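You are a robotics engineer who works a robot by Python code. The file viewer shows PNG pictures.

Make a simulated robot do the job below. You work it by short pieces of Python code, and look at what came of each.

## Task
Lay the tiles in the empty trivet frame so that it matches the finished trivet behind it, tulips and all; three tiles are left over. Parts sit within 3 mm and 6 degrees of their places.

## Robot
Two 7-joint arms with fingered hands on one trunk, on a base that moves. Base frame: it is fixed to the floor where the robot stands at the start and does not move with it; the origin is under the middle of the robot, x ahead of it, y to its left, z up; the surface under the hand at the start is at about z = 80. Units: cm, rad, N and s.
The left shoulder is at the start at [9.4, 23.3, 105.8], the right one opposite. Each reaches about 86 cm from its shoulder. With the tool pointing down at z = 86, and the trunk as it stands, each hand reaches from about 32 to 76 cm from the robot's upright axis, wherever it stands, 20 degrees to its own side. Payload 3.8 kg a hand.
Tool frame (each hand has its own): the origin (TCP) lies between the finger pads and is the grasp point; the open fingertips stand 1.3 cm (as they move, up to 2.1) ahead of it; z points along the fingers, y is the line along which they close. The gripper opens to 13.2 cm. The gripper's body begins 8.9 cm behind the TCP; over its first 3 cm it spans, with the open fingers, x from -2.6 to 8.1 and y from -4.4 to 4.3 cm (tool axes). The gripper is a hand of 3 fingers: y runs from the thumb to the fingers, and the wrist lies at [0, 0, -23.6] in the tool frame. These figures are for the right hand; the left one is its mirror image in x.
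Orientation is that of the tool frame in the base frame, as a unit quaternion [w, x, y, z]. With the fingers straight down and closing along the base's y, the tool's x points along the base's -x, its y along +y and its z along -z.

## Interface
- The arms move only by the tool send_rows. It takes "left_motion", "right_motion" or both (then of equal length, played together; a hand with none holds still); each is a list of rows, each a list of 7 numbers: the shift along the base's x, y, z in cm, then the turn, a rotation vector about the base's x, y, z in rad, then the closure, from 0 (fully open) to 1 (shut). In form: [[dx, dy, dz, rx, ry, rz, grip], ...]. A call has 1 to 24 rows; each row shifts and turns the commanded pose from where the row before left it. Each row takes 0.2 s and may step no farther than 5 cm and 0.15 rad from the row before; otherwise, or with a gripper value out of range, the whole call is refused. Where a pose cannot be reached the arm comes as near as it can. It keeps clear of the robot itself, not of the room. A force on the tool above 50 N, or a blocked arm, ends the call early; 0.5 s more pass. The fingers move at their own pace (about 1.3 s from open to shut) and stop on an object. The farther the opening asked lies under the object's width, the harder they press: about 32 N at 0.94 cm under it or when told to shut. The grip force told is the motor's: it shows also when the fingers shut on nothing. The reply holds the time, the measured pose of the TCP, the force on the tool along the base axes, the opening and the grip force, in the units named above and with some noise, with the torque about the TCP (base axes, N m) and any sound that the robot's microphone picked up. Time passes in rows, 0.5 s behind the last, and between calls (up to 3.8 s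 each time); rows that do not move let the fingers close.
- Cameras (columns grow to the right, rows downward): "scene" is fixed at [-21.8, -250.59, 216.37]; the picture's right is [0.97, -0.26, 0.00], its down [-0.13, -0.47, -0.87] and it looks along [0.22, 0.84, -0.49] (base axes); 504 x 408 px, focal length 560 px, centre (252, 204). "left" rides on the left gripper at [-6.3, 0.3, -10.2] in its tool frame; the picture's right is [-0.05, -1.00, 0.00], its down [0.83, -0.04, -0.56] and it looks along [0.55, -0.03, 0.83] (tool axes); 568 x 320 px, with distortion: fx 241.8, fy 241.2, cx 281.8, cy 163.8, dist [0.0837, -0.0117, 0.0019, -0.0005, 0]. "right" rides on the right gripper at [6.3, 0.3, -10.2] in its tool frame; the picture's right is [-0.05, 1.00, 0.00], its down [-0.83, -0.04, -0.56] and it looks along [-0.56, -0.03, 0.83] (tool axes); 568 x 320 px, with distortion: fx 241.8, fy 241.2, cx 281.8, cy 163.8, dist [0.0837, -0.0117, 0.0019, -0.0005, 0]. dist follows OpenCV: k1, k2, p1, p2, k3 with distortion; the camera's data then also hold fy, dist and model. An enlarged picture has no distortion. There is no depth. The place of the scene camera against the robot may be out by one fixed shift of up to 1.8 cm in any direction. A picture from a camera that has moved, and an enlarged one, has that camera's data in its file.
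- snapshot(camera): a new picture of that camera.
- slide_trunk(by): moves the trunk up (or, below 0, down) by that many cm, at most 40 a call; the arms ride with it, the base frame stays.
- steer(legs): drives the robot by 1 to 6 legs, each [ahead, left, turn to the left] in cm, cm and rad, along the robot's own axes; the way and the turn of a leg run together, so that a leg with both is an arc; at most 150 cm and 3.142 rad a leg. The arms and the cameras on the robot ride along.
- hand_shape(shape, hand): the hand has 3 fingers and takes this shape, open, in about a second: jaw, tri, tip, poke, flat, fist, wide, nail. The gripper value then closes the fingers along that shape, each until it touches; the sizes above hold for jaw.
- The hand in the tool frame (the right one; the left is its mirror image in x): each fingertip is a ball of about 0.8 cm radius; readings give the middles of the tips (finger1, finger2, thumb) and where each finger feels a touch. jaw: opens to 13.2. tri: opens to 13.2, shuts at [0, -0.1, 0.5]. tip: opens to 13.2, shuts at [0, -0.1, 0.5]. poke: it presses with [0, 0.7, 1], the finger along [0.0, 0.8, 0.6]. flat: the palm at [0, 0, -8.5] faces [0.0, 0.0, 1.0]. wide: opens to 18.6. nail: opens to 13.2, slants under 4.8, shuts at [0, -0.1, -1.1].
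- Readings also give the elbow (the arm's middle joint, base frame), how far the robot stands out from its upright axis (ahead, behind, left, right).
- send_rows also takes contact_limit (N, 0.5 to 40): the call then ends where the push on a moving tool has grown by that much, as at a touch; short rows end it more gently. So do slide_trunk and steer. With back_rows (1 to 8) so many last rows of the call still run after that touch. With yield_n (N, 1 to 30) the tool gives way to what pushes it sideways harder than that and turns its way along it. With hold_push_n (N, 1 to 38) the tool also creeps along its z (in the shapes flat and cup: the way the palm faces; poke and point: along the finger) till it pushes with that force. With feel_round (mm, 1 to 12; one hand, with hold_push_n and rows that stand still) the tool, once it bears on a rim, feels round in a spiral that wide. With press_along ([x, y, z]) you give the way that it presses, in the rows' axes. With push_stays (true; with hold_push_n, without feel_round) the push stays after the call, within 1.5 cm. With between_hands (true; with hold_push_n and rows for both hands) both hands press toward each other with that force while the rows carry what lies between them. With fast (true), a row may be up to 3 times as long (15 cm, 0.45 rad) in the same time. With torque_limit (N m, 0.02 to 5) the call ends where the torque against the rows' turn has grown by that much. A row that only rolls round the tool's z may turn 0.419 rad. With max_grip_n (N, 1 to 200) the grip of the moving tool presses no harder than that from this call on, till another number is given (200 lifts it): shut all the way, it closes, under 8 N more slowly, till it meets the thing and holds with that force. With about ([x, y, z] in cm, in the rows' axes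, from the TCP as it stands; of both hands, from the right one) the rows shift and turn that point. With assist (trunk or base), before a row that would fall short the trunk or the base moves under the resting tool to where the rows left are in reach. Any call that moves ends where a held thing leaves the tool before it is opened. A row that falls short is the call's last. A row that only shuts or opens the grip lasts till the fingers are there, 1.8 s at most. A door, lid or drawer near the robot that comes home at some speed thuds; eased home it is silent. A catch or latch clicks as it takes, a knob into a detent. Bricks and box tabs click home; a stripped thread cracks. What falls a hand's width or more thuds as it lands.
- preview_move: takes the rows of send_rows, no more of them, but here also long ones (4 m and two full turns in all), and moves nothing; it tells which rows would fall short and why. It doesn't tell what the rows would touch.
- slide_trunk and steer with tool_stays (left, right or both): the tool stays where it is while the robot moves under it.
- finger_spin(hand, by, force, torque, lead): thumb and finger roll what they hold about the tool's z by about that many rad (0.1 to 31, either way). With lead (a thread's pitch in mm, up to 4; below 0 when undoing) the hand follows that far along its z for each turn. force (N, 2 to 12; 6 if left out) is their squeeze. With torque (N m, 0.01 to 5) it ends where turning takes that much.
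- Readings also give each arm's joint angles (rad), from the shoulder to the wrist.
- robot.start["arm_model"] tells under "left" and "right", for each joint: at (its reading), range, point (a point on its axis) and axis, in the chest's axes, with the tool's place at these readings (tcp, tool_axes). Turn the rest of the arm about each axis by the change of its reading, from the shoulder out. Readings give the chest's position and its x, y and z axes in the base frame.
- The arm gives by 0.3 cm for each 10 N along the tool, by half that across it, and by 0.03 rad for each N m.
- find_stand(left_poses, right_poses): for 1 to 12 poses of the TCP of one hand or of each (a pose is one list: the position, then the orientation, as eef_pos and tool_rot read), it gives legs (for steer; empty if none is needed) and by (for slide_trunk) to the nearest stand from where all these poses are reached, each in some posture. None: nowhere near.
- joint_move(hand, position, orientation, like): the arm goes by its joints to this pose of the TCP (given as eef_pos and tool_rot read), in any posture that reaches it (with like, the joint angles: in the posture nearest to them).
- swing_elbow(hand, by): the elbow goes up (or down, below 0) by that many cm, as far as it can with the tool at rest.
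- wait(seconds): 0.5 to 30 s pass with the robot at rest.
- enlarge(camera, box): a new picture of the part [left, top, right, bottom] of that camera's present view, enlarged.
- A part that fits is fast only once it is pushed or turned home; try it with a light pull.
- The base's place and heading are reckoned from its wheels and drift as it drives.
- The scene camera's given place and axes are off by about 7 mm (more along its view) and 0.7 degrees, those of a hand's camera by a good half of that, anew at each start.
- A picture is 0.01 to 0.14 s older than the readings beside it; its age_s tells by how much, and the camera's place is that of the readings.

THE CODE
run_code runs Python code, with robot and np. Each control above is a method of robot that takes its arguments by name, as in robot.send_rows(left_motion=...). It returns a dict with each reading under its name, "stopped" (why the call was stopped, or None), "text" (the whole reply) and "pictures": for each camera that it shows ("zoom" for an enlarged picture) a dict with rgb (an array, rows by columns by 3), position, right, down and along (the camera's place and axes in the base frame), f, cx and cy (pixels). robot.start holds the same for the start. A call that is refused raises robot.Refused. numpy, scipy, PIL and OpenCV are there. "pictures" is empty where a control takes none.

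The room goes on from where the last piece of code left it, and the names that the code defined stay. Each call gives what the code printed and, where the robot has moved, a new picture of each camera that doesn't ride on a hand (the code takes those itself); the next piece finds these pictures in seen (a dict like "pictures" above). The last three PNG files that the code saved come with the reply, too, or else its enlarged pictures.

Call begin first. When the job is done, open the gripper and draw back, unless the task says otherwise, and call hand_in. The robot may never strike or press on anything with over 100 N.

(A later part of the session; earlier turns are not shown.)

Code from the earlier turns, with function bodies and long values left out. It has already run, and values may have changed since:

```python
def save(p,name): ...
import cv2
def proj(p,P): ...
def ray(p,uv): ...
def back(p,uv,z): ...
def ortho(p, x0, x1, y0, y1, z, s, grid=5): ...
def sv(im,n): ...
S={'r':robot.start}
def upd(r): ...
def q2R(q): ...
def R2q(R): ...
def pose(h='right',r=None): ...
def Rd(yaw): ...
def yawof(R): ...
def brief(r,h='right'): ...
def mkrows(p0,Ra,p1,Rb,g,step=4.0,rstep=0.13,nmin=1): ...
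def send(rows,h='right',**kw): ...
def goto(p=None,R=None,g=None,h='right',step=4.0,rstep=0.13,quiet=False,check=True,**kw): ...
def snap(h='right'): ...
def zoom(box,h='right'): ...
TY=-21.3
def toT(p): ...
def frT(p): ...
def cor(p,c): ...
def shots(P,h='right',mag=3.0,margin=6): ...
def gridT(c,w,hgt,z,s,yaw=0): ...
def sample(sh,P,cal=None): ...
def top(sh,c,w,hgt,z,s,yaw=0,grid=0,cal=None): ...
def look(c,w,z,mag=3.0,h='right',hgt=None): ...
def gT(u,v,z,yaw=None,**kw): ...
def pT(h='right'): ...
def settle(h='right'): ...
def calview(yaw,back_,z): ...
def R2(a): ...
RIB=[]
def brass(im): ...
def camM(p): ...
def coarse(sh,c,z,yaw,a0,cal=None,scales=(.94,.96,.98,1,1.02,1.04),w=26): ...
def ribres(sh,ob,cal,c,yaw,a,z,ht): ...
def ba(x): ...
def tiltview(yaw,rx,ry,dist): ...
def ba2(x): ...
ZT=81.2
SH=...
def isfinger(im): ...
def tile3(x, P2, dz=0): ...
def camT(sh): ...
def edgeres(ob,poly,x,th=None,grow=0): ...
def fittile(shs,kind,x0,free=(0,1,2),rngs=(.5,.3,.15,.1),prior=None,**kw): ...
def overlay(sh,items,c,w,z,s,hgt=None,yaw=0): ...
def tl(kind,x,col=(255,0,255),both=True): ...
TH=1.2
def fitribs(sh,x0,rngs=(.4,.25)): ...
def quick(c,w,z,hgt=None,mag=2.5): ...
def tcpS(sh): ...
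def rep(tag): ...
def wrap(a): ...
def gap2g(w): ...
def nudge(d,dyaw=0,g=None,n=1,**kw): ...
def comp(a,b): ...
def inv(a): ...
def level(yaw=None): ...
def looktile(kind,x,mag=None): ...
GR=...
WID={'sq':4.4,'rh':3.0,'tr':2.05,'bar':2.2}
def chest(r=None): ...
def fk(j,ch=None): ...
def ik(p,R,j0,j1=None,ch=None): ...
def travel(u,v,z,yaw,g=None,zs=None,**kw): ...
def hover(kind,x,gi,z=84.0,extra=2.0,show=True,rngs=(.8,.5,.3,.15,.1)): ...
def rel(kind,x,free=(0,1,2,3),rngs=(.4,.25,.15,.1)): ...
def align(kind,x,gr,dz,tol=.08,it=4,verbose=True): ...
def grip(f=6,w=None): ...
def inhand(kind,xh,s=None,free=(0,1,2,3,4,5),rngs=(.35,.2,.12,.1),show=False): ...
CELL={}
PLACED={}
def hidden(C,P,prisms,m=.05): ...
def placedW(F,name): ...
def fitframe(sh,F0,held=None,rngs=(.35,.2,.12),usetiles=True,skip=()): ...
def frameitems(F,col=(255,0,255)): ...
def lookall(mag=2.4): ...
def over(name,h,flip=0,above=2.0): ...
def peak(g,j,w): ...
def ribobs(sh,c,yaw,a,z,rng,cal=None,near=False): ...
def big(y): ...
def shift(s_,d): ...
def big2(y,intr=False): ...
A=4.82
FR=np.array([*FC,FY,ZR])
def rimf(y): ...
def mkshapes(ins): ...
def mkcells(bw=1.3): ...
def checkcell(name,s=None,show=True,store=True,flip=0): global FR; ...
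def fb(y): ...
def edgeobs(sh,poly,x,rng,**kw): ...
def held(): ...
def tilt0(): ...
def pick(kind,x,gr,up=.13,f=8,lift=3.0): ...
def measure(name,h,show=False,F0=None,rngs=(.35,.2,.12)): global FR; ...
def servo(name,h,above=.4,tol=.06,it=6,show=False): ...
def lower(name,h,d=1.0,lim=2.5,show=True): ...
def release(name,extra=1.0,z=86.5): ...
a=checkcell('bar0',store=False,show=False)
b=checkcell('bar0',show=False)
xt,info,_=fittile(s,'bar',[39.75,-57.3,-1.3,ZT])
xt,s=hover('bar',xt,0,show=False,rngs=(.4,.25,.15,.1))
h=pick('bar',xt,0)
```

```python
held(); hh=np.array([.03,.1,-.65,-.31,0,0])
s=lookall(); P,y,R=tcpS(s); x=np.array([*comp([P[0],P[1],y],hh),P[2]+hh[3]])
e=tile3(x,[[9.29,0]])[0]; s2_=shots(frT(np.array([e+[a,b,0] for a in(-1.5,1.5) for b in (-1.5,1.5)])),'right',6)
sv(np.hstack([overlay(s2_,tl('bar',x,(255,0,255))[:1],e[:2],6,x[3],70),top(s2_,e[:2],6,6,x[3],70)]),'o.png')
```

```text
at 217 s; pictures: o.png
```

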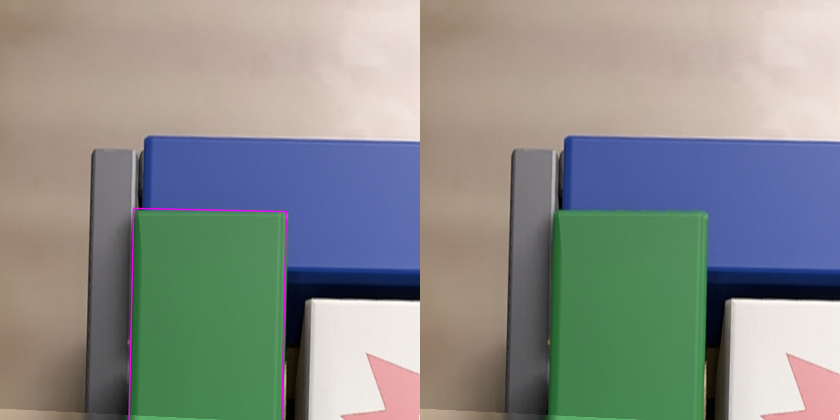

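```python
def lookall():
    p=snap(); out=[zoom(b) for b in [(60,0,297,133),(271,0,508,133),(60,110,297,243),(271,110,508,243),(200,95,370,191),(210,185,360,270)]]
    return {'raw':p,'z':out,'h':'right'}
def servo(name,h,above=.4,tol=.06,it=6,show=False):
    kind=CELL[name][0]; L={'bar':9.3,'rh':3.0,'sq':2.2,'tr':2.2}[kind]; h0=np.array(h)
    for k in range(it+1):
        m=measure(name,h0,show=show); h=m['h']
        if np.abs(h[:2]-h0[:2]).max()>.2 or abs(h[2]-h0[2])>3: raise RuntimeError('tile moved in the hand')
        err=np.linalg.norm(m['e']); ey=abs(np.radians(m['dyaw']))*L
        if k==it or (err<tol and ey<tol and abs(m['above']-above)<.15): break
        dy=m['dyaw'] if ey>.02 else 0; piv=m['P'][:2]-m['xb'][:2]; d=m['e']+R2(dy)@piv-piv
        dz=above-m['above']; dz=dz if abs(dz)>.1 else 0
        if err>.6: dz=max(dz,-.5*max(0,m['above']-above))
        if dz<-.6: dz+=.15
        nudge([*d,dz],dy,n=max(1,int(np.ceil(max(abs(dz),err)/.7))))
    return m
m=servo('bar90',hh); m=lower('bar90',m['h'])
```

```text
err [0.09 0.05] dyaw -0.17 above 0.52 | h [ 0.1   0.09 -0.68 -0.31] z6,tilt [-0.02 -0.1  -0.15] [35, 0, 36, 0] 0.03 | F [ 42.87 -31.95  -1.44  81.95] [(91, 0.01), (16, 0.006), (7, 0.046)]
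 err [0.14 0.02] dyaw 0.01 above 0.39 | h [ 0.02  0.11 -0.8  -0.31] z6,tilt [ 0.04 -0.28 -0.19] [37, 0, 24, 1] 0.018 | F [ 42.77 -31.73  -1.38  81.83] [(92, 0.008), (17, 0.009), (7, 0.089)]
 err [0.   0.02] dyaw -0.01 above 0.39 | h [ 0.06  0.11 -0.8  -0.31] z6,tilt [-0.02 -0.41 -0.7 ] [36, 0, 36, 0] 0.02 | F [ 42.66 -31.85  -1.37  81.92] [(94, 0.009), (16, 0.009), (6, 0.086)]
lower: stopped True [-0.4, -0.1, 0.8] [-0.02, -0.01, 0.04] [[1.17, 1.27, 0.53], [-1.12, 1.27, 0.74], [-0.04, -1.0, 0.36]] 1.92
 err [-0.1  -0.01] dyaw -0.14 above -0.00 | h [ 0.02  0.11 -0.66 -0.31] z6,tilt [-0.08 -0.1  -1.37] [36, 0, 18, 0] 0.015 | F [ 42.76 -31.69  -1.36  81.72] [(88, 0.009), (16, 0.007), (8, 0.091)]
at 220 s; pictures: scene, o.png
```

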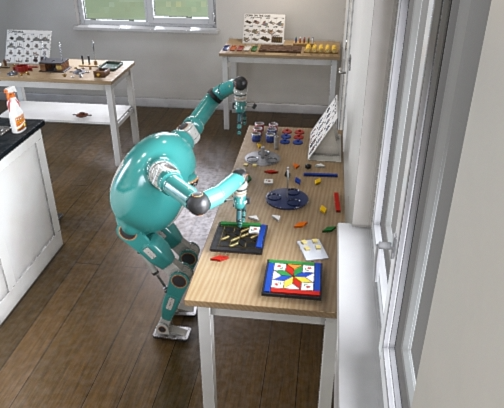

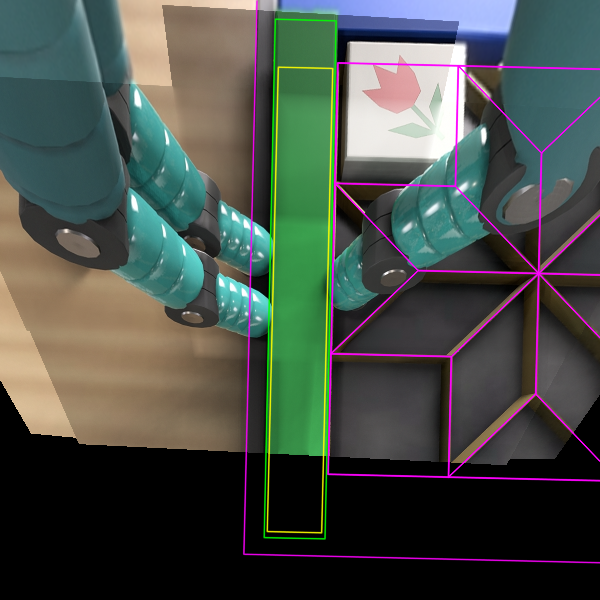

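```python
def lookall():
    p=snap(); out=[zoom(b) for b in [(60,0,297,133),(271,0,508,133),(60,110,297,243),(271,110,508,243),(200,95,370,191),(195,200,375,301)]]
    return {'raw':p,'z':out,'h':'right'}
nudge([-.08,0,0]); m=measure('bar90',hh)
if np.linalg.norm(m['e'])<.09:
    release('bar90')
    a=checkcell('bar90',store=False,show=False)
    travel(42,-29,90,80); settle(); b=checkcell('bar90',show=False,store=False); sv(np.hstack([a,b]),'o.png')
```

```text
err [0.11 0.01] dyaw -0.02 above -0.04 | h [-0.05  0.09 -0.88 -0.31] z6,tilt [-0.1  -0.06 -0.43] [37, 0, 41, 0] 0.025 | F [ 42.75 -31.86  -1.49  81.97] [(88, 0.011), (17, 0.003), (21, 0.058)]
at 220 s; pictures: scene, 922_zoom.png, 923_zoom.png, 924_zoom.png
```

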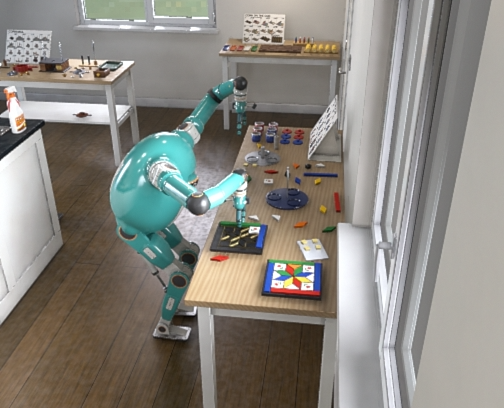

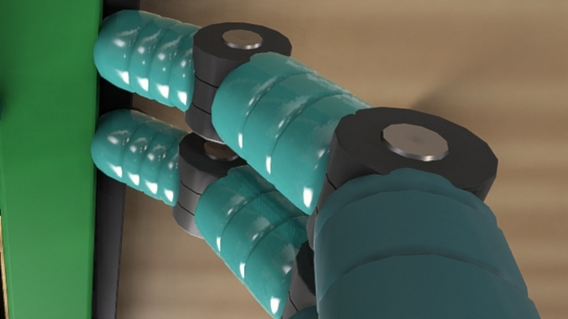

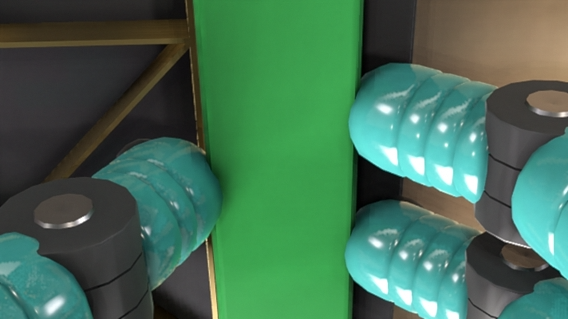

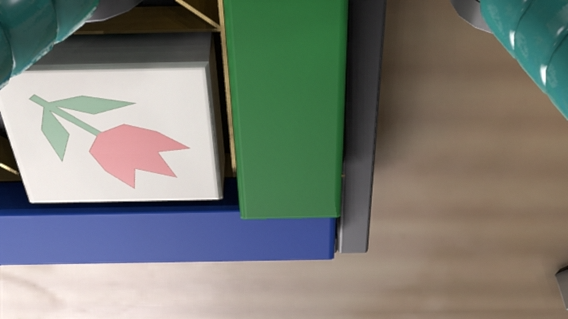

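```python
_isf=isfinger
def isfinger(im):
    k=_isf(im)
    return k if k.sum()>8 else np.zeros_like(k)
m=measure('bar90',hh)
if np.linalg.norm(m['e'])<.09:
    release('bar90')
    a=checkcell('bar90',store=False,show=False)
    travel(42,-29,90,80); settle(); b=checkcell('bar90',show=False,store=False); sv(np.hstack([a,b]),'o.png')
```

```text
err [-0.08  0.01] dyaw 0.00 above -0.04 | h [ 0.13  0.09 -0.87 -0.31] z6,tilt [-0.1  -0.44 -0.43] [35, 0, 42, 6] 0.025 | F [ 42.75 -31.87  -1.47  81.97] [(87, 0.009), (17, 0.003), (20, 0.068)]
released gap 3.36 [0.2, 0.8, 0.9] []
bar90 offset [-0.15  0.1  -0.  ] {'n': 89, 'med': 0.016, 'edges': [47, 6, 0, 0]} | free: up 1.14 tilt [-0.1 -0.2] | F [ 42.85 -31.85  -1.45  82.  ] [(103, 0.012), (26, 0.003), (25, 0.057)]
bar90 offset [-0.14  0.05  0.25] {'n': 107, 'med': 0.034, 'edges': [35, 6, 35, 3]} | free: up 0.58 tilt [ 2.8 -0.2] | F [ 42.7  -31.8   -1.42  81.85] [(107, 0.006), (45, 0.01), (24, 0.057)]
at 229 s; pictures: scene, o.png
```

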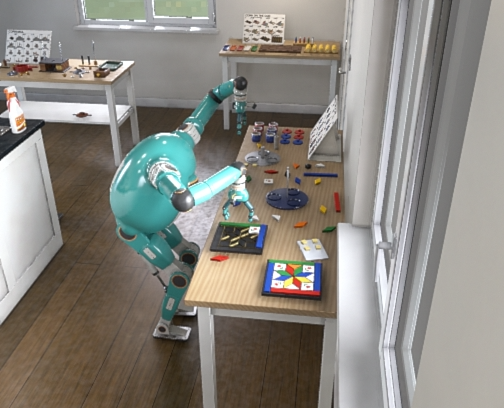

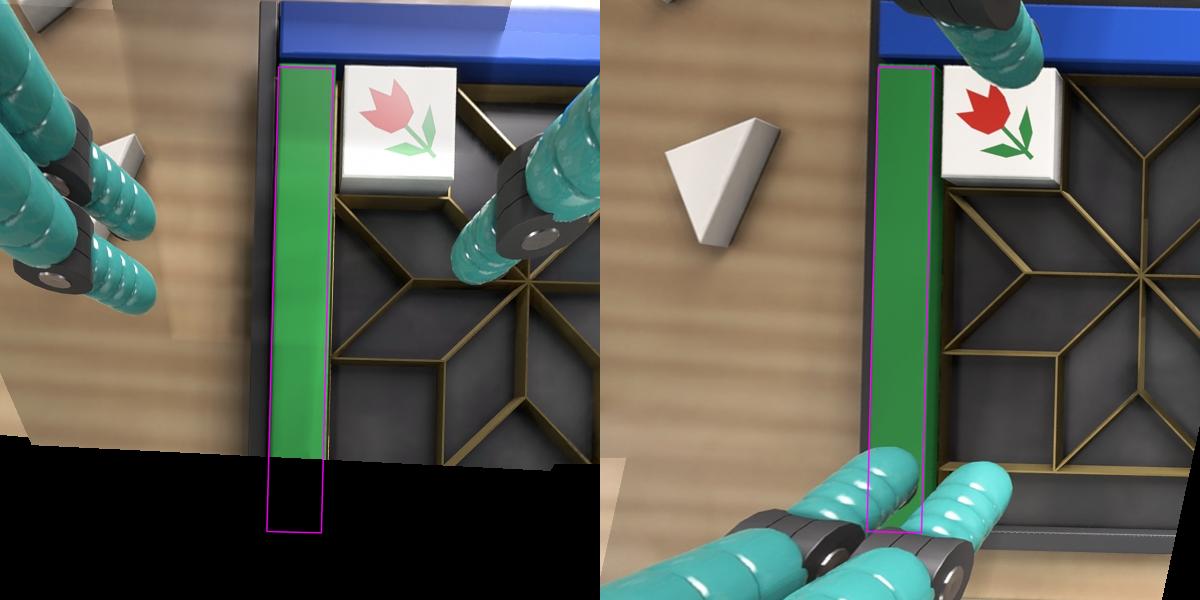

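```python
PLACED['bar90']=('bar',comp(CELL['bar90'][1],[-.12,.07,0]))
xt,s=hover('rh',[36,-48,14.7],0,extra=1.6,z=84.5); tilt0()
```

```text
tile [ 36.16 -47.77  14.69  81.2 ] {'n': 48, 'med': 0.008, 'edges': [12, 12, 12, 12]} free z [ 36.21 -47.74  14.79  81.11] tcp [ 35.37 -48.37  84.51] 37.4 tilt [ 0.003 -0.001 -1.   ] J [1.393, 2.222, -1.169, 2.091, 1.913, -1.18, -1.965]
at 232 s; pictures: scene, o.png
```

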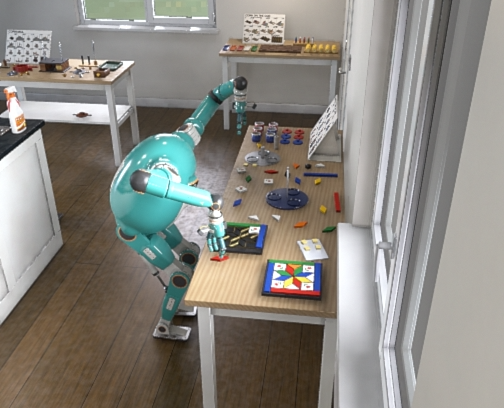

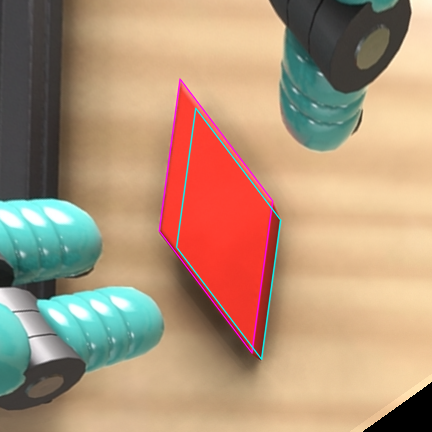

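```python
GR['rh']=[(*(R2(a)@[x0,0]),a) for a,x0 in [(22.5,-.45),(-22.5,.45),(202.5,-.45),(157.5,.45)]]
h=pick('rh',xt,0,f=6)
```

```text
touch True [ 35.89 -48.    81.41] [-0.7, 0.5, 1.4] [None, [-1.32, 3.0, 1.5], None]
vision dz at touch 0.33, now 0.20 wanted [  0.45   0.   -22.5 ] h0 [  0.21  -0.05 -22.91  -0.2    0.     0.  ]
grip 2.68 5.8 [[1.22, 2.02, 0.47], [-1.16, 2.13, 0.49], [-0.05, -2.21, 0.47]] [[1.19, 1.48, 0.52], [-1.14, 1.5, 0.5], [0.05, -1.49, 0.46]] [0.0, -0.4, 0.4]
lifted gap 2.73 [[1.17, 1.5, 0.5], [-1.08, 1.52, 0.46], [0.04, -1.53, 0.41]] [-0.4, -0.3, -1.0]
h [ 4.700e-01 -1.000e-02 -2.266e+01 -2.000e-01  0.000e+00  0.000e+00] {'n': 53, 'med': 0.006, 'edges': [12, 6, 23, 10]} h6 [ 4.600e-01 -1.000e-02 -2.288e+01 -2.400e-01  7.400e-01 -1.810e+00] 0.006
at 240 s; pictures: scene, o.png
```

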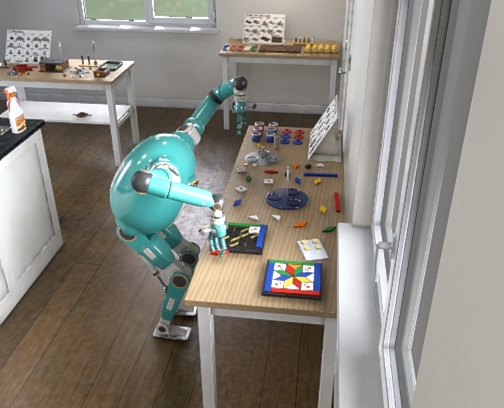

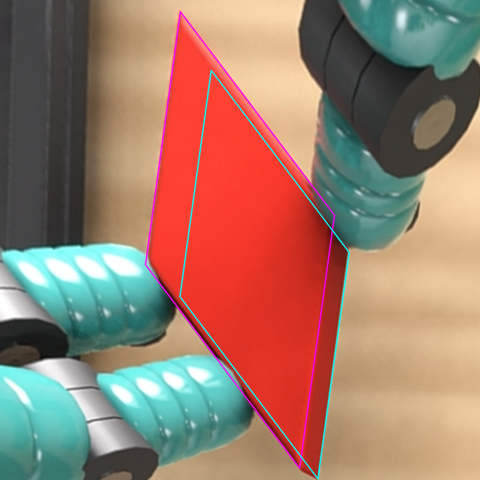

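```python
np.set_printoptions(suppress=True,linewidth=200)
h[3]=-.24
over('rh292',h); tilt0(); m=servo('rh292',h); m=lower('rh292',h)
```

```text
err [-0.07  0.02] dyaw -0.11 above 1.79 | h [  0.47  -0.01 -22.44  -0.24] z6,tilt [-0.24  0.26 -0.71] [12, 8, 24, 11] 0.006 | F [ 42.79 -31.78  -1.36  81.97] [(78, 0.011), (25, 0.008), (17, 0.039)]
 err [-0.07  0.02] dyaw -0.17 above 0.64 | h [  0.47  -0.01 -22.37  -0.24] z6,tilt [-0.23  0.43 -0.54] [12, 7, 24, 10] 0.008 | F [ 42.7  -31.87  -1.38  81.93] [(79, 0.01), (24, 0.012), (13, 0.062)]
 err [0.09 0.02] dyaw -0.18 above 0.37 | h [  0.48  -0.02 -22.42  -0.24] z6,tilt [-0.23  0.34 -0.67] [12, 8, 24, 10] 0.008 | F [ 42.76 -31.86  -1.47  82.01] [(72, 0.011), (24, 0.01), (11, 0.059)]
 err [0.01 0.02] dyaw -0.11 above 0.35 | h [  0.47  -0.02 -22.39  -0.24] z6,tilt [-0.23  0.31 -0.7 ] [12, 8, 24, 10] 0.008 | F [ 42.85 -31.78  -1.42  81.94] [(71, 0.01), (24, 0.009), (12, 0.042)]
lower: stopped True [-0.4, 0.4, 0.4] [-0.01, -0.02, 0.01] [[1.16, 1.54, 0.54], [-1.19, 1.61, 0.69], [-0.02, -1.61, 0.41]] 2.73
 err [0.05 0.01] dyaw -0.09 above 0.07 | h [  0.47  -0.02 -22.45  -0.24] z6,tilt [-0.23  0.44 -0.9 ] [12, 7, 24, 11] 0.01 | F [ 42.75 -31.7   -1.38  81.85] [(72, 0.01), (23, 0.008), (11, 0.051)]
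at 248 s; pictures: scene, o.png
```

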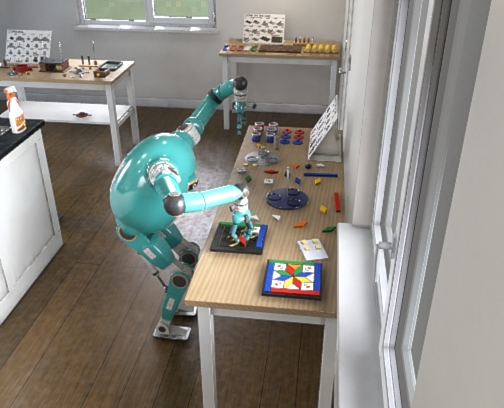

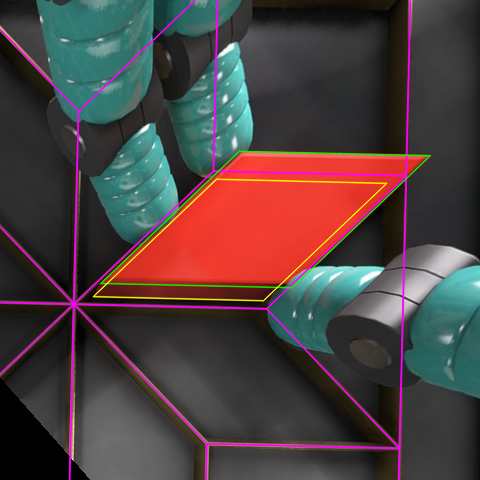

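```python
def finish(name,dyaw=None,extra=1.0):
    release(name,extra); kind,cp=CELL[name]
    a=checkcell(name,store=False,show=False)
    y=pT()[1]; j7=S['r']['right_joint angles'][6]; y2=y+(dyaw if dyaw is not None else (-90 if j7<0 else 90))
    tg=comp(FR,cp); d=R2(y2)@[-2.5,0]
    travel(tg[0]+d[0],tg[1]+d[1],88,y2); settle(); b=checkcell(name,show=False,store=False); sv(np.hstack([a,b]),'o.png')
    PLACED[name]=(kind,np.array(cp))
finish('rh292')
```

```text
released gap 3.99 [-0.7, 0.6, 0.8] []
rh292 offset [-0.07 -0.01  0.09] {'n': 36, 'med': 0.003, 'edges': [12, 12, 0, 12]} | free: up 0.77 tilt [0.7 4.8] | F [ 42.75 -31.81  -1.47  82.02] [(86, 0.012), (29, 0.008), (22, 0.041)]
rh292 offset [-0.09 -0.06  0.06] {'n': 48, 'med': 0.023, 'edges': [12, 12, 12, 12]} | free: up 0.83 tilt [-0.2  0.1] | F [ 42.73 -31.82  -1.41  81.85] [(133, 0.007), (52, 0.032), (21, 0.043)]
at 257 s; pictures: scene, o.png
```

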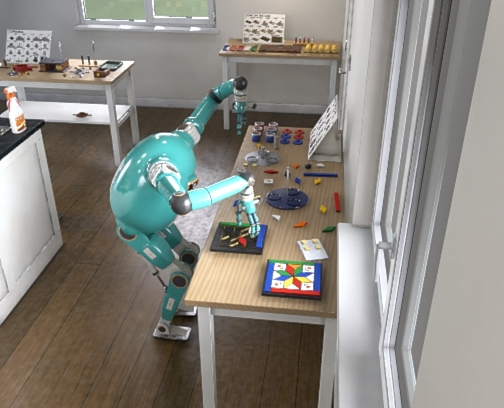

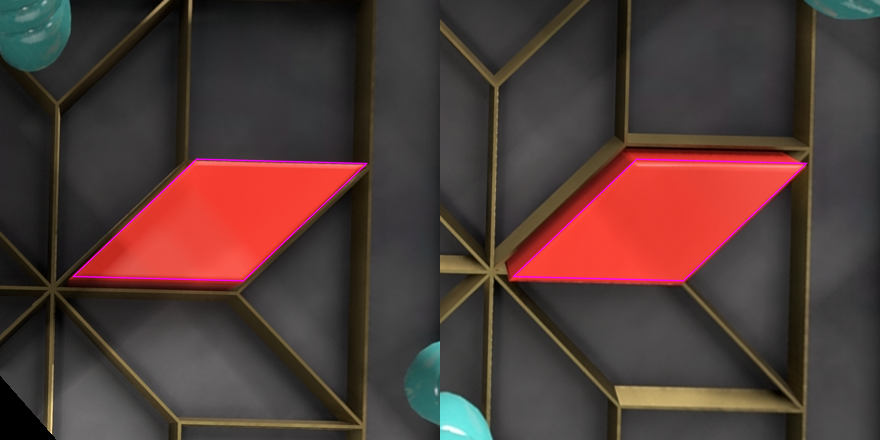

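```python
def baseT():
    x,y,hd=S['r']['robot x, y, heading']; p=toT([x,y,0]); return np.array([p[0],p[1],np.degrees(hd)-TY])
def stand(u,v,hd=0):
    b=baseT(); d=R2(-b[2])@(np.array([u,v])-b[:2]); legs=[]
    if np.hypot(*d)>.5: legs.append([float(d[0]),float(d[1]),0.0])
    if abs(hd-b[2])>.7: legs.append([0.0,0.0,float(np.radians(hd-b[2]))])
    if legs:
        r=upd(robot.steer(legs=legs)); print('stand',baseT().round(1),r['stopped'] or '')
        if r['stopped']: raise RuntimeError(r['stopped'])
travel(43,-26,100,0,g=0)
stand(0,38); settle(); print(pT())
def survey(c,w,hgt,s_=14,name='o.png',grid=2):
    s=look(c,w,ZT,hgt=hgt,mag=2.2); sv(top(s,c,w,hgt,ZT,s_,grid=grid),name); return s
sA=survey([62,12],56,64,15,grid=4)
```

```text
stand [-0.4 37.   1.1] 
(array([42.90636244, 11.43703905, 99.85      ]), np.float64(0.6800793752193215))
at 266 s; pictures: scene, o.png
```

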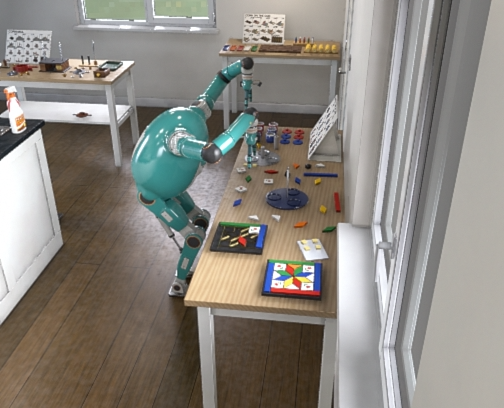

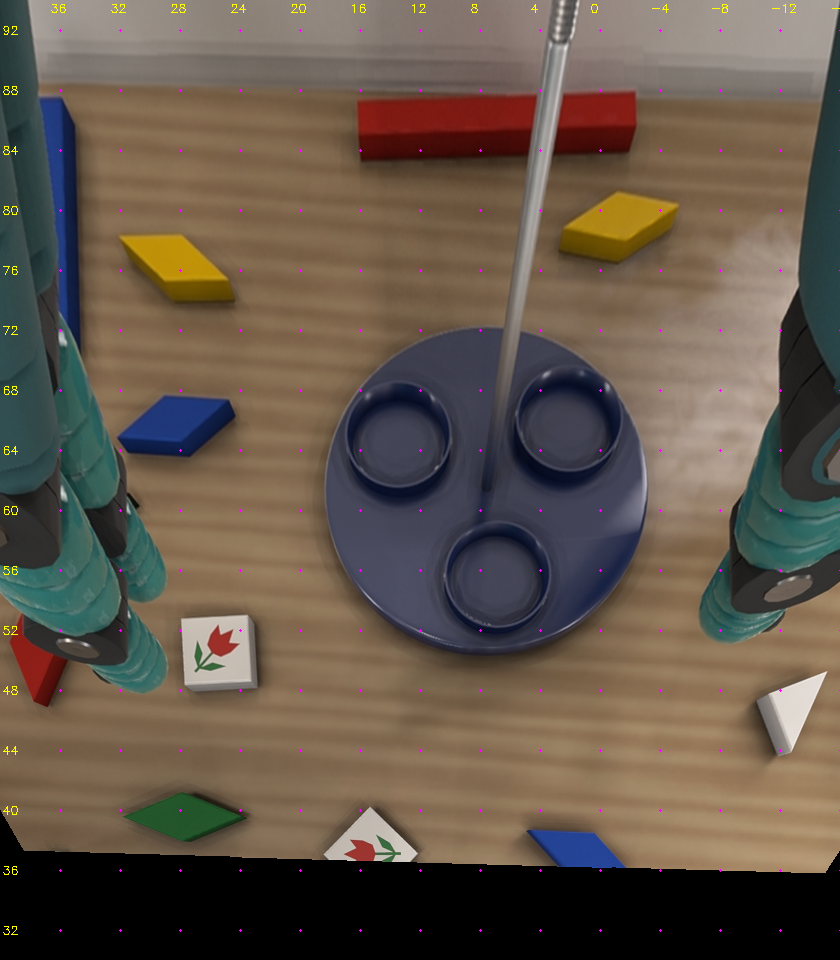

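```python
COL={'r':(215,45,35),'g':(60,150,70),'b':(45,85,200),'y':(240,205,40),'w':(235,230,225),'o':(250,130,30)}
WANT={'bar0':'b','bar90':'g','bar180':'b','bar270':'r','sq45':'w','sq135':'w','sq225':'w','sq315':'w','tr0':'w','tr90':'o','tr180':'w','tr270':'w',
      'rh22':'b','rh67':'g','rh112':'r','rh157':'g','rh202':'b','rh247':'y','rh292':'r','rh337':'y'}
def feat(im):
    cs=np.log(im.astype(np.float32)+15); return np.stack([cs[...,0]-cs[...,1],cs[...,2]-cs[...,1],.6*cs.mean(-1)],-1)
def coarseF(s,F,heldx=None,rng=2.5):
    S_=8; w=27; T=np.zeros((w*S_,w*S_,3),np.uint8); T[:]=(185,155,120)
    def px(P): return np.round(np.stack([(w/2-P[:,1])*S_-.5,(w/2-P[:,0])*S_-.5],1)*16).astype(np.int32)
    cv2.fillPoly(T,[px(SH['rim'])],(65,63,68),cv2.LINE_AA,4)
    for a,b in RIB: cv2.polylines(T,[px(np.array([a,b])*A)],False,(130,105,55),1,cv2.LINE_AA,4)
    for n,(k,p) in PLACED.items(): cv2.fillPoly(T,[px(tile3([*p,0],SH[k])[:,:2])],COL[WANT[n]],cv2.LINE_AA,4)
    W=w+2*rng; Pg=gridT(F[:2],W,W,F[3]+.3,S_,F[2]); im=sample(s,Pg); ok=(im.max(-1)>3)&~cv2.dilate(_isf(im).astype(np.uint8),np.ones((9,9))).astype(bool)
    if heldx is not None: ok&=~hidden(camT(s),toT(Pg.reshape(-1,3)),[heldx],.3).reshape(ok.shape)
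    a=feat(im); b=feat(T); n=int(2*rng*S_); best=(1e9,)
    for i in range(n+1):
        for j in range(n+1):
            k=ok[i:i+w*S_:2,j:j+w*S_:2]; d=a[i:i+w*S_:2,j:j+w*S_:2]-b[::2,::2]; c=np.minimum(np.abs(d).sum(-1),.9)[k].mean()
            if c<best[0]: best=(c,i,j)
    return np.array([*(F[:2]+R2(F[2])@[rng-best[1]/S_,rng-best[2]/S_]),F[2],F[3]]),best[0]
def relocate(heldk=None,h=None,show=False):
    global FR
    s=lookall(); hx=None
    if heldk:
        P,y,_=tcpS(s); hx=np.array([*comp([P[0],P[1],y],h),P[2]+h[3]])
    F,c=coarseF(s,FR,None if hx is None else (SH[heldk],hx))
    F2,fi=fitframe(s,F,None if hx is None else (heldk,hx),rngs=(.5,.35,.2,.12)); print('relocate',F.round(2),round(float(c),2),'->',F2.round(2),fi)
    FR=np.array([*F2[:3],(F2[3]+81.85)/2])
    if show: sv(overlay(s,frameitems(F2),F2[:2],26,F2[3],18),'o2.png')
xt,s=hover('sq',[37.2,15.3,45],2); tilt0()
h=pick('sq',xt,2)
```

```text
tile [37.15 15.4  45.94 81.2 ] {'n': 52, 'med': 0.015, 'edges': [13, 13, 13, 13]} free z [37.18 15.42 45.86 81.28] tcp [37.03 15.08 84.04] -134.8 tilt [ 0.002 -0.001 -1.   ] J [1.822, 1.525, -1.192, 2.402, 1.696, -1.48, 2.112]
touch True [37.28 15.37 81.42] [-0.6, -0.6, 0.1] None
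vision dz at touch 0.27, now 0.27 wanted [   0.    0. -180.] h0 [   0.09   -0.01 -179.79   -0.27    0.      0.  ]
grip 4.04 7.7 [[1.25, 2.76, 0.49], [-1.27, 2.78, 0.47], [-0.03, -2.84, 0.43]] [[1.19, 2.13, 0.49], [-1.22, 2.2, 0.5], [0.0, -2.26, 0.41]] [0.2, -0.9, 0.3]
lifted gap 4.02 [[1.11, 2.2, 0.59], [-1.18, 2.17, 0.53], [-0.13, -2.22, 0.4]] [0.4, 0.5, -0.3]
h [   0.11    0.01 -179.71   -0.27    0.      0.  ] {'n': 42, 'med': 0.017, 'edges': [8, 13, 6, 13]} h6 [   0.16   -0.01 -179.72   -0.35   -0.06    0.24] 0.003
at 278 s; pictures: scene, o.png
```

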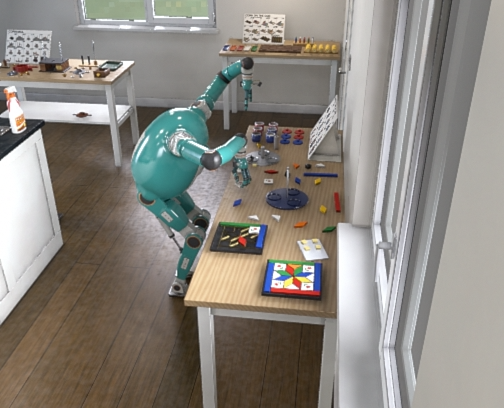

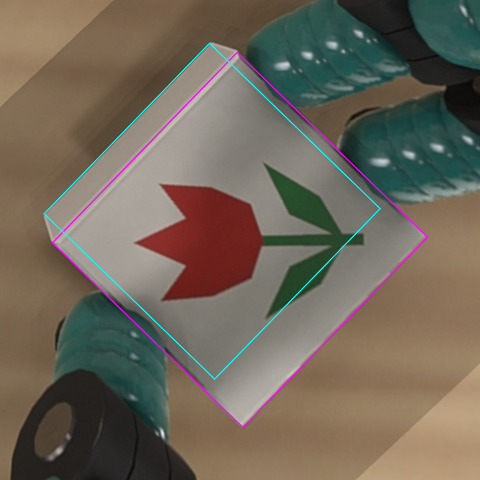

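```python
def carry(name,h,flip=0,st=(-2,-2),drive=True):
    kind,cp=CELL[name]
    if drive:
        b=baseT(); p,y=pT(); gT(p[0],p[1],max(p[2],92),None,quiet=True); held()
        stand(*st); held()
    tg=comp(FR,cp); tg[2]+=flip; hp=comp(tg,inv(h[:3]))
    d=R2(hp[2])@[-1.0,0]; travel(hp[0]+d[0],hp[1]+d[1],88,hp[2]); held(); settle()
    relocate(kind,h); over(name,h,flip); tilt0()
h[3]=-.31
carry('sq135',h); m=servo('sq135',h); m=lower('sq135',h)
```

```text
stand [-1.8 -2.5 -0.5] 
relocate [ 42.73 -31.8   -1.44  81.81] 0.36 -> [ 42.79 -32.1   -1.56  81.87] [(57, 0.012), (41, 0.006), (54, 0.024)]
 err [0.19 0.14] dyaw -0.18 above 1.86 | h [   0.14    0.   -179.63   -0.31] z6,tilt [-0.23 -0.81  1.7 ] [8, 13, 5, 19] 0.008 | F [ 42.84 -31.99  -1.52  81.95] [(62, 0.013), (42, 0.005), (46, 0.031)]
 err [0.06 0.03] dyaw -0.23 above 0.65 | h [   0.14   -0.   -179.57   -0.31] z6,tilt [-0.24 -0.74  1.52] [8, 13, 8, 19] 0.007 | F [ 42.81 -32.06  -1.57  81.88] [(66, 0.008), (34, 0.005), (34, 0.041)]
 err [-0.05  0.  ] dyaw -0.40 above 0.45 | h [   0.13   -0.   -179.41   -0.31] z6,tilt [-0.28 -0.59  0.84] [8, 13, 8, 18] 0.008 | F [ 42.86 -32.15  -1.56  81.96] [(69, 0.006), (28, 0.009), (33, 0.033)]
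lower: stopped True [0.1, -0.2, 0.2] [0.05, -0.02, 0.04] [[1.2, 2.28, 0.63], [-1.23, 2.19, 0.52], [0.02, -2.2, 0.42]] 4.06
 err [-0.14 -0.08] dyaw -0.21 above -0.00 | h [   0.13   -0.   -179.59   -0.31] z6,tilt [-0.32 -0.2   0.37] [8, 13, 8, 25] 0.011 | F [ 42.82 -32.05  -1.53  81.88] [(73, 0.007), (33, 0.007), (29, 0.04)]
at 290 s; pictures: scene, o.png
```

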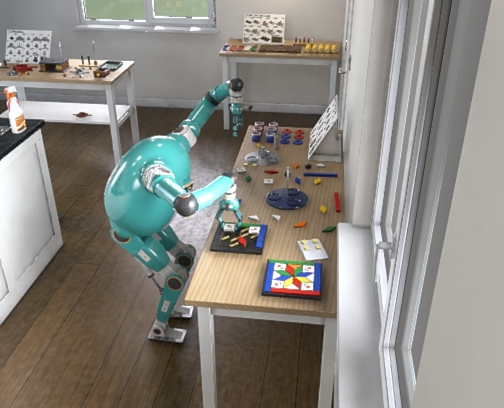

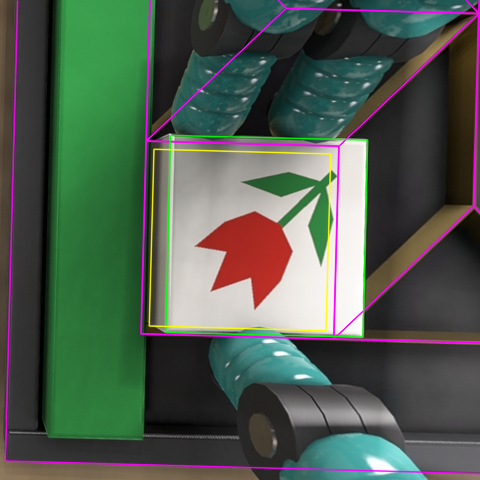

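```python
def fine(name,h,lo,hi,tol=.055,it=10):
    kind=CELL[name][0]; L={'bar':9.3,'rh':3.0,'sq':2.2,'tr':2.2}[kind]
    for k in range(it+1):
        m=measure(name,h); hh=m['h']
        if np.abs(hh[:2]-h[:2]).max()>.2 or abs(hh[2]-h[2])>3: raise RuntimeError('tile moved in the hand')
        err=np.linalg.norm(m['e']); ey=abs(np.radians(m['dyaw']))*L
        m['ok']=err<tol+.003*k and ey<tol and lo-.1<=m['above']<=hi
        if m['ok'] or k==it: break
        dy=m['dyaw'] if ey>.02 else 0; piv=m['P'][:2]-m['xb'][:2]; d=m['e']+R2(dy)@piv-piv
        if err<.2: d=d*.8
        dz=0 if lo<=m['above']<=hi else (lo+hi)/2-m['above']
        if dz<-.5: dz+=.25
        if err>.6: dz=max(dz,0)
        nudge([*d,dz],dy,n=max(1,int(np.ceil(max(abs(dz),err)/.7))))
    return m
m=fine('sq135',h,.03,.25)
if m['ok']: finish('sq135')
```

```text
err [-0.14 -0.07] dyaw -0.20 above -0.01 | h [   0.13   -0.   -179.6    -0.31] z6,tilt [-0.33 -0.16  0.26] [7, 13, 8, 25] 0.011 | F [ 42.82 -32.05  -1.52  81.88] [(72, 0.007), (33, 0.006), (30, 0.042)]
 err [-0.04 -0.07] dyaw -0.32 above 0.10 | h [   0.13   -0.01 -179.49   -0.31] z6,tilt [-0.28 -0.33  0.75] [8, 13, 8, 17] 0.008 | F [ 42.89 -32.05  -1.54  81.92] [(72, 0.008), (28, 0.011), (27, 0.037)]
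 err [-0.03 -0.02] dyaw -0.33 above 0.22 | h [   0.13   -0.01 -179.5    -0.31] z6,tilt [-0.25 -0.45  0.99] [8, 13, 8, 9] 0.01 | F [ 42.75 -31.94  -1.62  81.74] [(73, 0.006), (24, 0.019), (23, 0.027)]
released gap 5.3 [-1.5, -0.4, -0.5] []
sq135 offset [ 0.06 -0.02 -0.08] {'n': 52, 'med': 0.027, 'edges': [13, 13, 13, 13]} | free: up 0.81 tilt [0.1 0. ] | F [ 42.73 -31.95  -1.36  81.76] [(86, 0.013), (46, 0.008), (46, 0.048)]
sq135 offset [ 0.07 -0.01 -0.32] {'n': 52, 'med': 0.024, 'edges': [13, 13, 13, 13]} | free: up 0.79 tilt [-0.  0.] | F [ 42.94 -32.    -1.53  81.82] [(100, 0.013), (40, 0.007), (68, 0.037)]
at 300 s; pictures: scene, o.png
```

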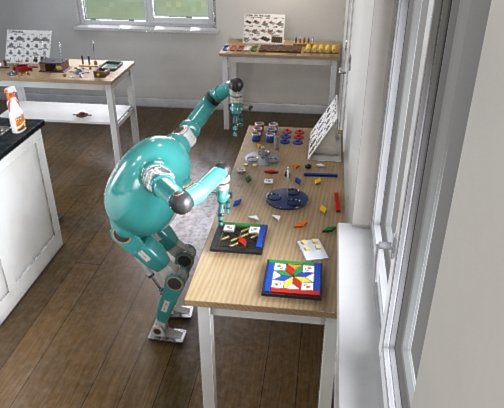

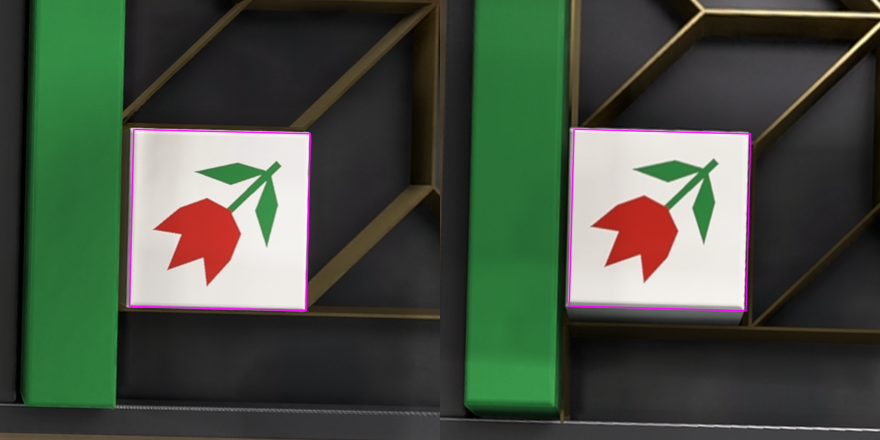

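```python
def park(z=95,yaw=0):
    b=baseT(); p=b[:2]+R2(b[2])@[43,-26]; travel(p[0],p[1],z,yaw+b[2],g=gap2g(8),zs=z)
park(); stand(-1,48)
xt,s=hover('sq',[50.6,25.5,-88],1,z=85); tilt0()
```

```text
stand [-1.2 49.6 -0.1] 
tile [ 50.32  25.15 -86.86  81.2 ] {'n': 26, 'med': 0.01, 'edges': [2, 11, 0, 11]} free z [ 50.29  25.15 -86.85  81.25] tcp [50.51 25.57 85.05] 2.0 tilt [ 0.001 -0.003 -1.   ] J [1.745, 1.285, -1.033, 1.834, 1.623, -1.663, -0.648]
at 310 s; pictures: scene, o.png
```

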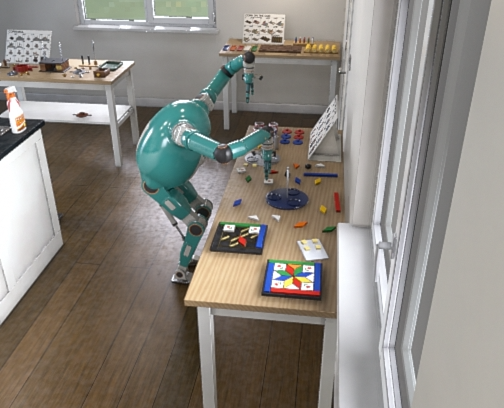

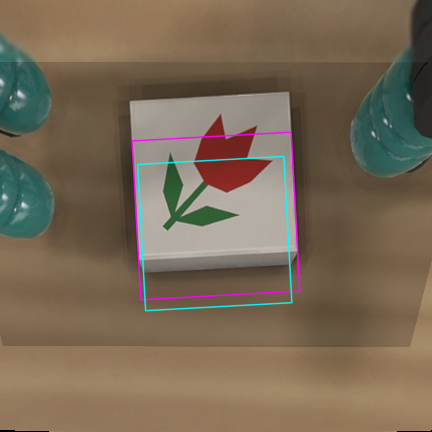

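```python
def coarsetile(s,kind,x,rng=2.5,yaws=np.arange(-15,16,3),z=None):
    z=ZT if z is None else z
    S_=10; ext=np.abs(SH[kind]).max()*(1.45 if kind=='sq' else 1.05)+2.0; W=2*(ext+rng); im=top(s,x[:2],W,W,z,S_); f=feat(im)
    ok=(im.max(-1)>3)&~cv2.dilate(_isf(im).astype(np.uint8),np.ones((5,5))).astype(bool)
    wood=np.median(f[ok][:,:2],0); d=np.linalg.norm(f[...,:2]-wood,axis=-1); mk=(np.clip((d-.08)/.1,0,1)*2-1)*ok
    C=camT(s); best=(-1e9,); n=int(2*ext*S_)
    for dy in yaws:
        xx=[x[0],x[1],x[2]+dy,z]; P=np.vstack([tile3(xx,SH[kind]),tile3(xx,SH[kind],-TH)]); P=(C+(P-C)*((z-C[2])/(P[:,2]-C[2]))[:,None])[:,:2]-x[:2]
        px=np.round(np.stack([n/2-P[:,1]*S_-.5,n/2-P[:,0]*S_-.5],1)*16).astype(np.int32); T=np.zeros((n,n),np.uint8); cv2.fillConvexPoly(T,cv2.convexHull(px),1,cv2.LINE_8,4)
        T=2.*T-cv2.dilate(T,np.ones((13,13))); mm=cv2.matchTemplate(mk.astype(np.float32),T.astype(np.float32),cv2.TM_CCORR); _,v,_,l=cv2.minMaxLoc(mm); v/=np.abs(T).sum()
        if v>best[0]: best=(v,np.array([x[0]+W/2-(l[1]+n/2)/S_,x[1]+W/2-(l[0]+n/2)/S_,x[2]+dy,z]))
    return best[1],best[0]
def hover(kind,x,gi,z=85.0,extra=2.0,show=True,move=True,**kw):
    gr=GR[kind][gi] if np.isscalar(gi) else gi
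    if move: hp=comp(x,gr); travel(hp[0],hp[1],z,hp[2],g=gap2g(WID[kind]+extra),**kw); settle()
    s=lookall(); x0,v=coarsetile(s,kind,np.array(x[:3],float))
    s=looktile(kind,x0); xx,info,_=fittile(s,kind,x0,rngs=(.3,.2,.12,.1)); P,y,R=tcpS(s)
    print('coarse',x0.round(2),round(v,2),'tile',xx.round(2),info,'tcp',P.round(2),round(y,1),'tilt',toT(R.apply([0,0,1])).round(3),'J',S['r']['right_joint angles'])
    if show: sv(overlay(s,tl(kind,xx),xx[:2],24 if kind=='bar' else 12,ZT,18 if kind=='bar' else 30),'o2.png')
    if v<.5 or info['med']>.04: raise RuntimeError('unsure fit')
    return xx,s
xt,s=hover('sq',[50.6,25.5,-88],1,move=False)
h=pick('sq',xt,1)
```

```text
coarse [ 51.4  25.2 -88.   81.2] 0.97 tile [ 51.46  25.22 -86.78  81.2 ] {'n': 52, 'med': 0.011, 'edges': [13, 13, 13, 13]} tcp [50.51 25.57 85.05] 2.0 tilt [ 0.001 -0.003 -1.   ] J [1.745, 1.285, -1.033, 1.834, 1.623, -1.663, -0.648]
touch True [51.56 25.15 81.37] [0.6, 0.4, -0.1] [None, [-1.12, 4.09, 1.43], None]
vision dz at touch 0.25, now 0.26 wanted [  0.   0. -90.] h0 [ -0.02  -0.06 -90.15  -0.26   0.     0.  ]
grip 4.05 8.0 [[1.23, 2.92, 0.48], [-1.19, 2.93, 0.48], [-0.06, -2.96, 0.41]] [[1.24, 2.33, 0.52], [-1.24, 2.28, 0.51], [-0.02, -2.24, 0.36]] [-0.4, -0.7, -0.7]
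lifted gap 3.92 [[1.19, 2.32, 0.54], [-1.24, 2.29, 0.52], [-0.08, -2.25, 0.43]] [-0.6, -1.0, -0.7]
h [ -0.03   0.06 -89.85  -0.26   0.     0.  ] {'n': 40, 'med': 0.041, 'edges': [7, 2, 13, 7]} h6 [  0.04   0.02 -89.87  -0.44  -0.44  -0.78] 0.002
at 318 s; pictures: scene, o2.png, o.png
```

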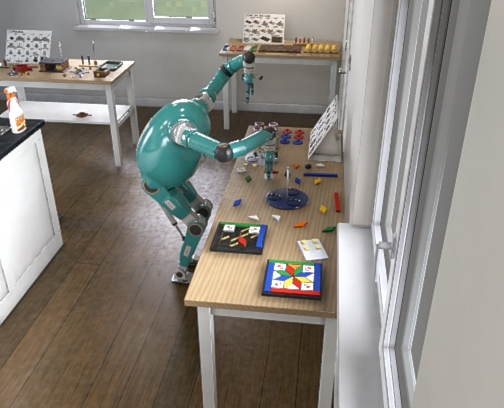

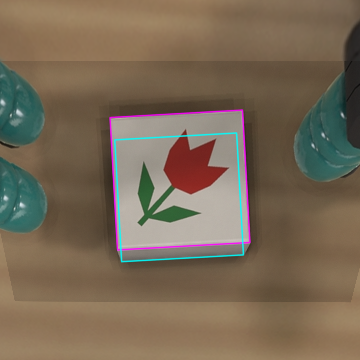

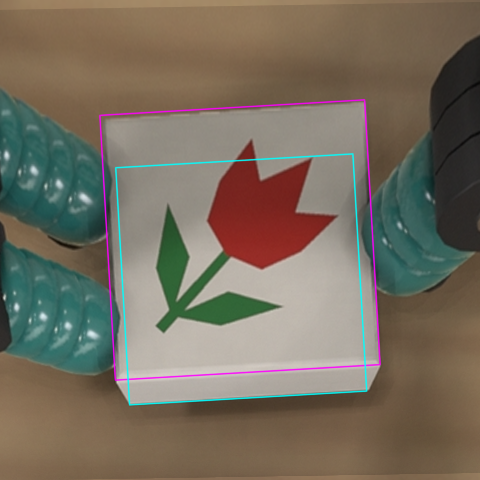

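```python
def carry(name,h,flip=0,st=(-2,-2),drive=True):
    kind,cp=CELL[name]
    if drive:
        b=baseT(); p,y=pT(); gT(p[0],p[1],max(p[2],92),None,quiet=True); held()
        if p[0]>45: 
            t_=b[:2]+R2(b[2])@[43,-24]; gT(min(t_[0],44),t_[1],92,None,quiet=True); held()
        stand(*st); held()
    tg=comp(FR,cp); tg[2]+=flip; hp=comp(tg,inv(h[:3]))
    d=R2(hp[2])@[-1.0,0]; travel(hp[0]+d[0],hp[1]+d[1],88,hp[2]); held(); settle()
    relocate(kind,h); over(name,h,flip); tilt0()
h[3]=-.35
carry('sq315',h); m=fine('sq315',h,.05,.3)
if m['ok']: finish('sq315')
```

```text
stand [-1.4 -2.5  0.3] 
relocate [ 43.29 -32.37  -1.56  81.86] 0.34 -> [ 43.24 -32.39  -1.59  81.94] [(40, 0.004), (13, 0.004), (28, 0.027)]
 err [0.01 0.03] dyaw -0.25 above 2.15 | h [  0.03  -0.   -89.95  -0.35] z6,tilt [-0.31 -0.4   0.89] [13, 3, 13, 9] 0.002 | F [ 43.05 -32.35  -1.82  81.96] [(27, 0.009), (14, 0.009), (35, 0.037)]
 err [0.09 0.05] dyaw -0.20 above 0.38 | h [  0.02  -0.01 -89.9   -0.35] z6,tilt [-0.41 -0.06 -1.5 ] [13, 4, 22, 9] 0.008 | F [ 43.16 -32.43  -1.73  81.85] [(21, 0.013), (13, 0.008), (31, 0.031)]
 err [0.06 0.05] dyaw -0.24 above 0.12 | h [  0.02  -0.01 -89.96  -0.35] z6,tilt [-0.42  0.05 -1.52] [13, 3, 23, 9] 0.01 | F [ 43.13 -32.29  -1.81  81.97] [(20, 0.013), (13, 0.014), (31, 0.029)]
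 err [0.06 0.05] dyaw -0.32 above 0.11 | h [  0.02  -0.01 -89.95  -0.35] z6,tilt [-0.42  0.07 -1.53] [13, 4, 24, 9] 0.01 | F [ 43.14 -32.28  -1.87  81.98] [(20, 0.015), (13, 0.014), (31, 0.026)]
 err [-0.01 -0.06] dyaw -0.28 above 0.20 | h [  0.02  -0.01 -89.91  -0.35] z6,tilt [-0.41 -0.07 -1.47] [13, 3, 23, 9] 0.009 | F [ 43.23 -32.39  -1.79  81.93] [(20, 0.013), (13, 0.011), (32, 0.031)]
released gap 5.34 [0.0, -0.6, -0.8] []
sq315 offset [-0.06  0.01  0.12] {'n': 50, 'med': 0.019, 'edges': [10, 10, 13, 13]} | free: up 0.80 tilt [-0.2 -0.1] | F [ 43.18 -32.38  -1.82  81.88] [(32, 0.006), (29, 0.016), (36, 0.04)]
sq315 offset [-0.04 -0.02  0.28] {'n': 52, 'med': 0.022, 'edges': [13, 11, 13, 13]} | free: up 0.81 tilt [0.5 0. ] | F [ 43.04 -32.36  -1.53  81.74] [(83, 0.008), (48, 0.042), (25, 0.035)]
at 341 s; pictures: scene, o.png
```

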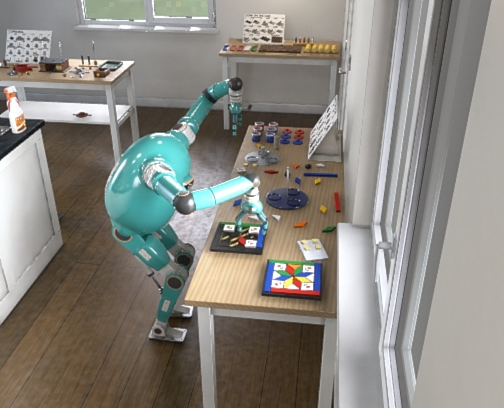

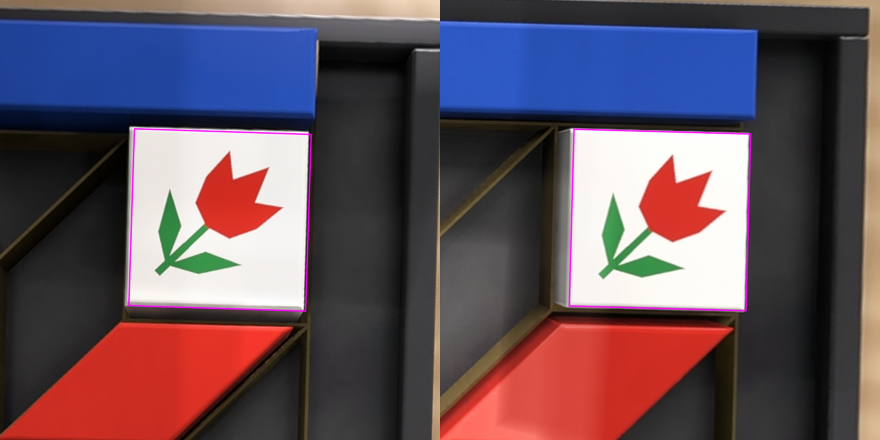

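```python
park(z=100); stand(-4,62); gT(33,37,100,0); settle()
sB=survey([58,40],50,64,15,grid=4)
```

```text
stand [-3.7 60.9 -0.5] 
t=353 right pos [ 44.59  22.58 100.14] yaw -21.6 z [ 0.003 -0.007 -1.   ] F [0.3, 0.3, 0.0] gap 8.0 gf 0.0
at 354 s; pictures: scene, o.png
```

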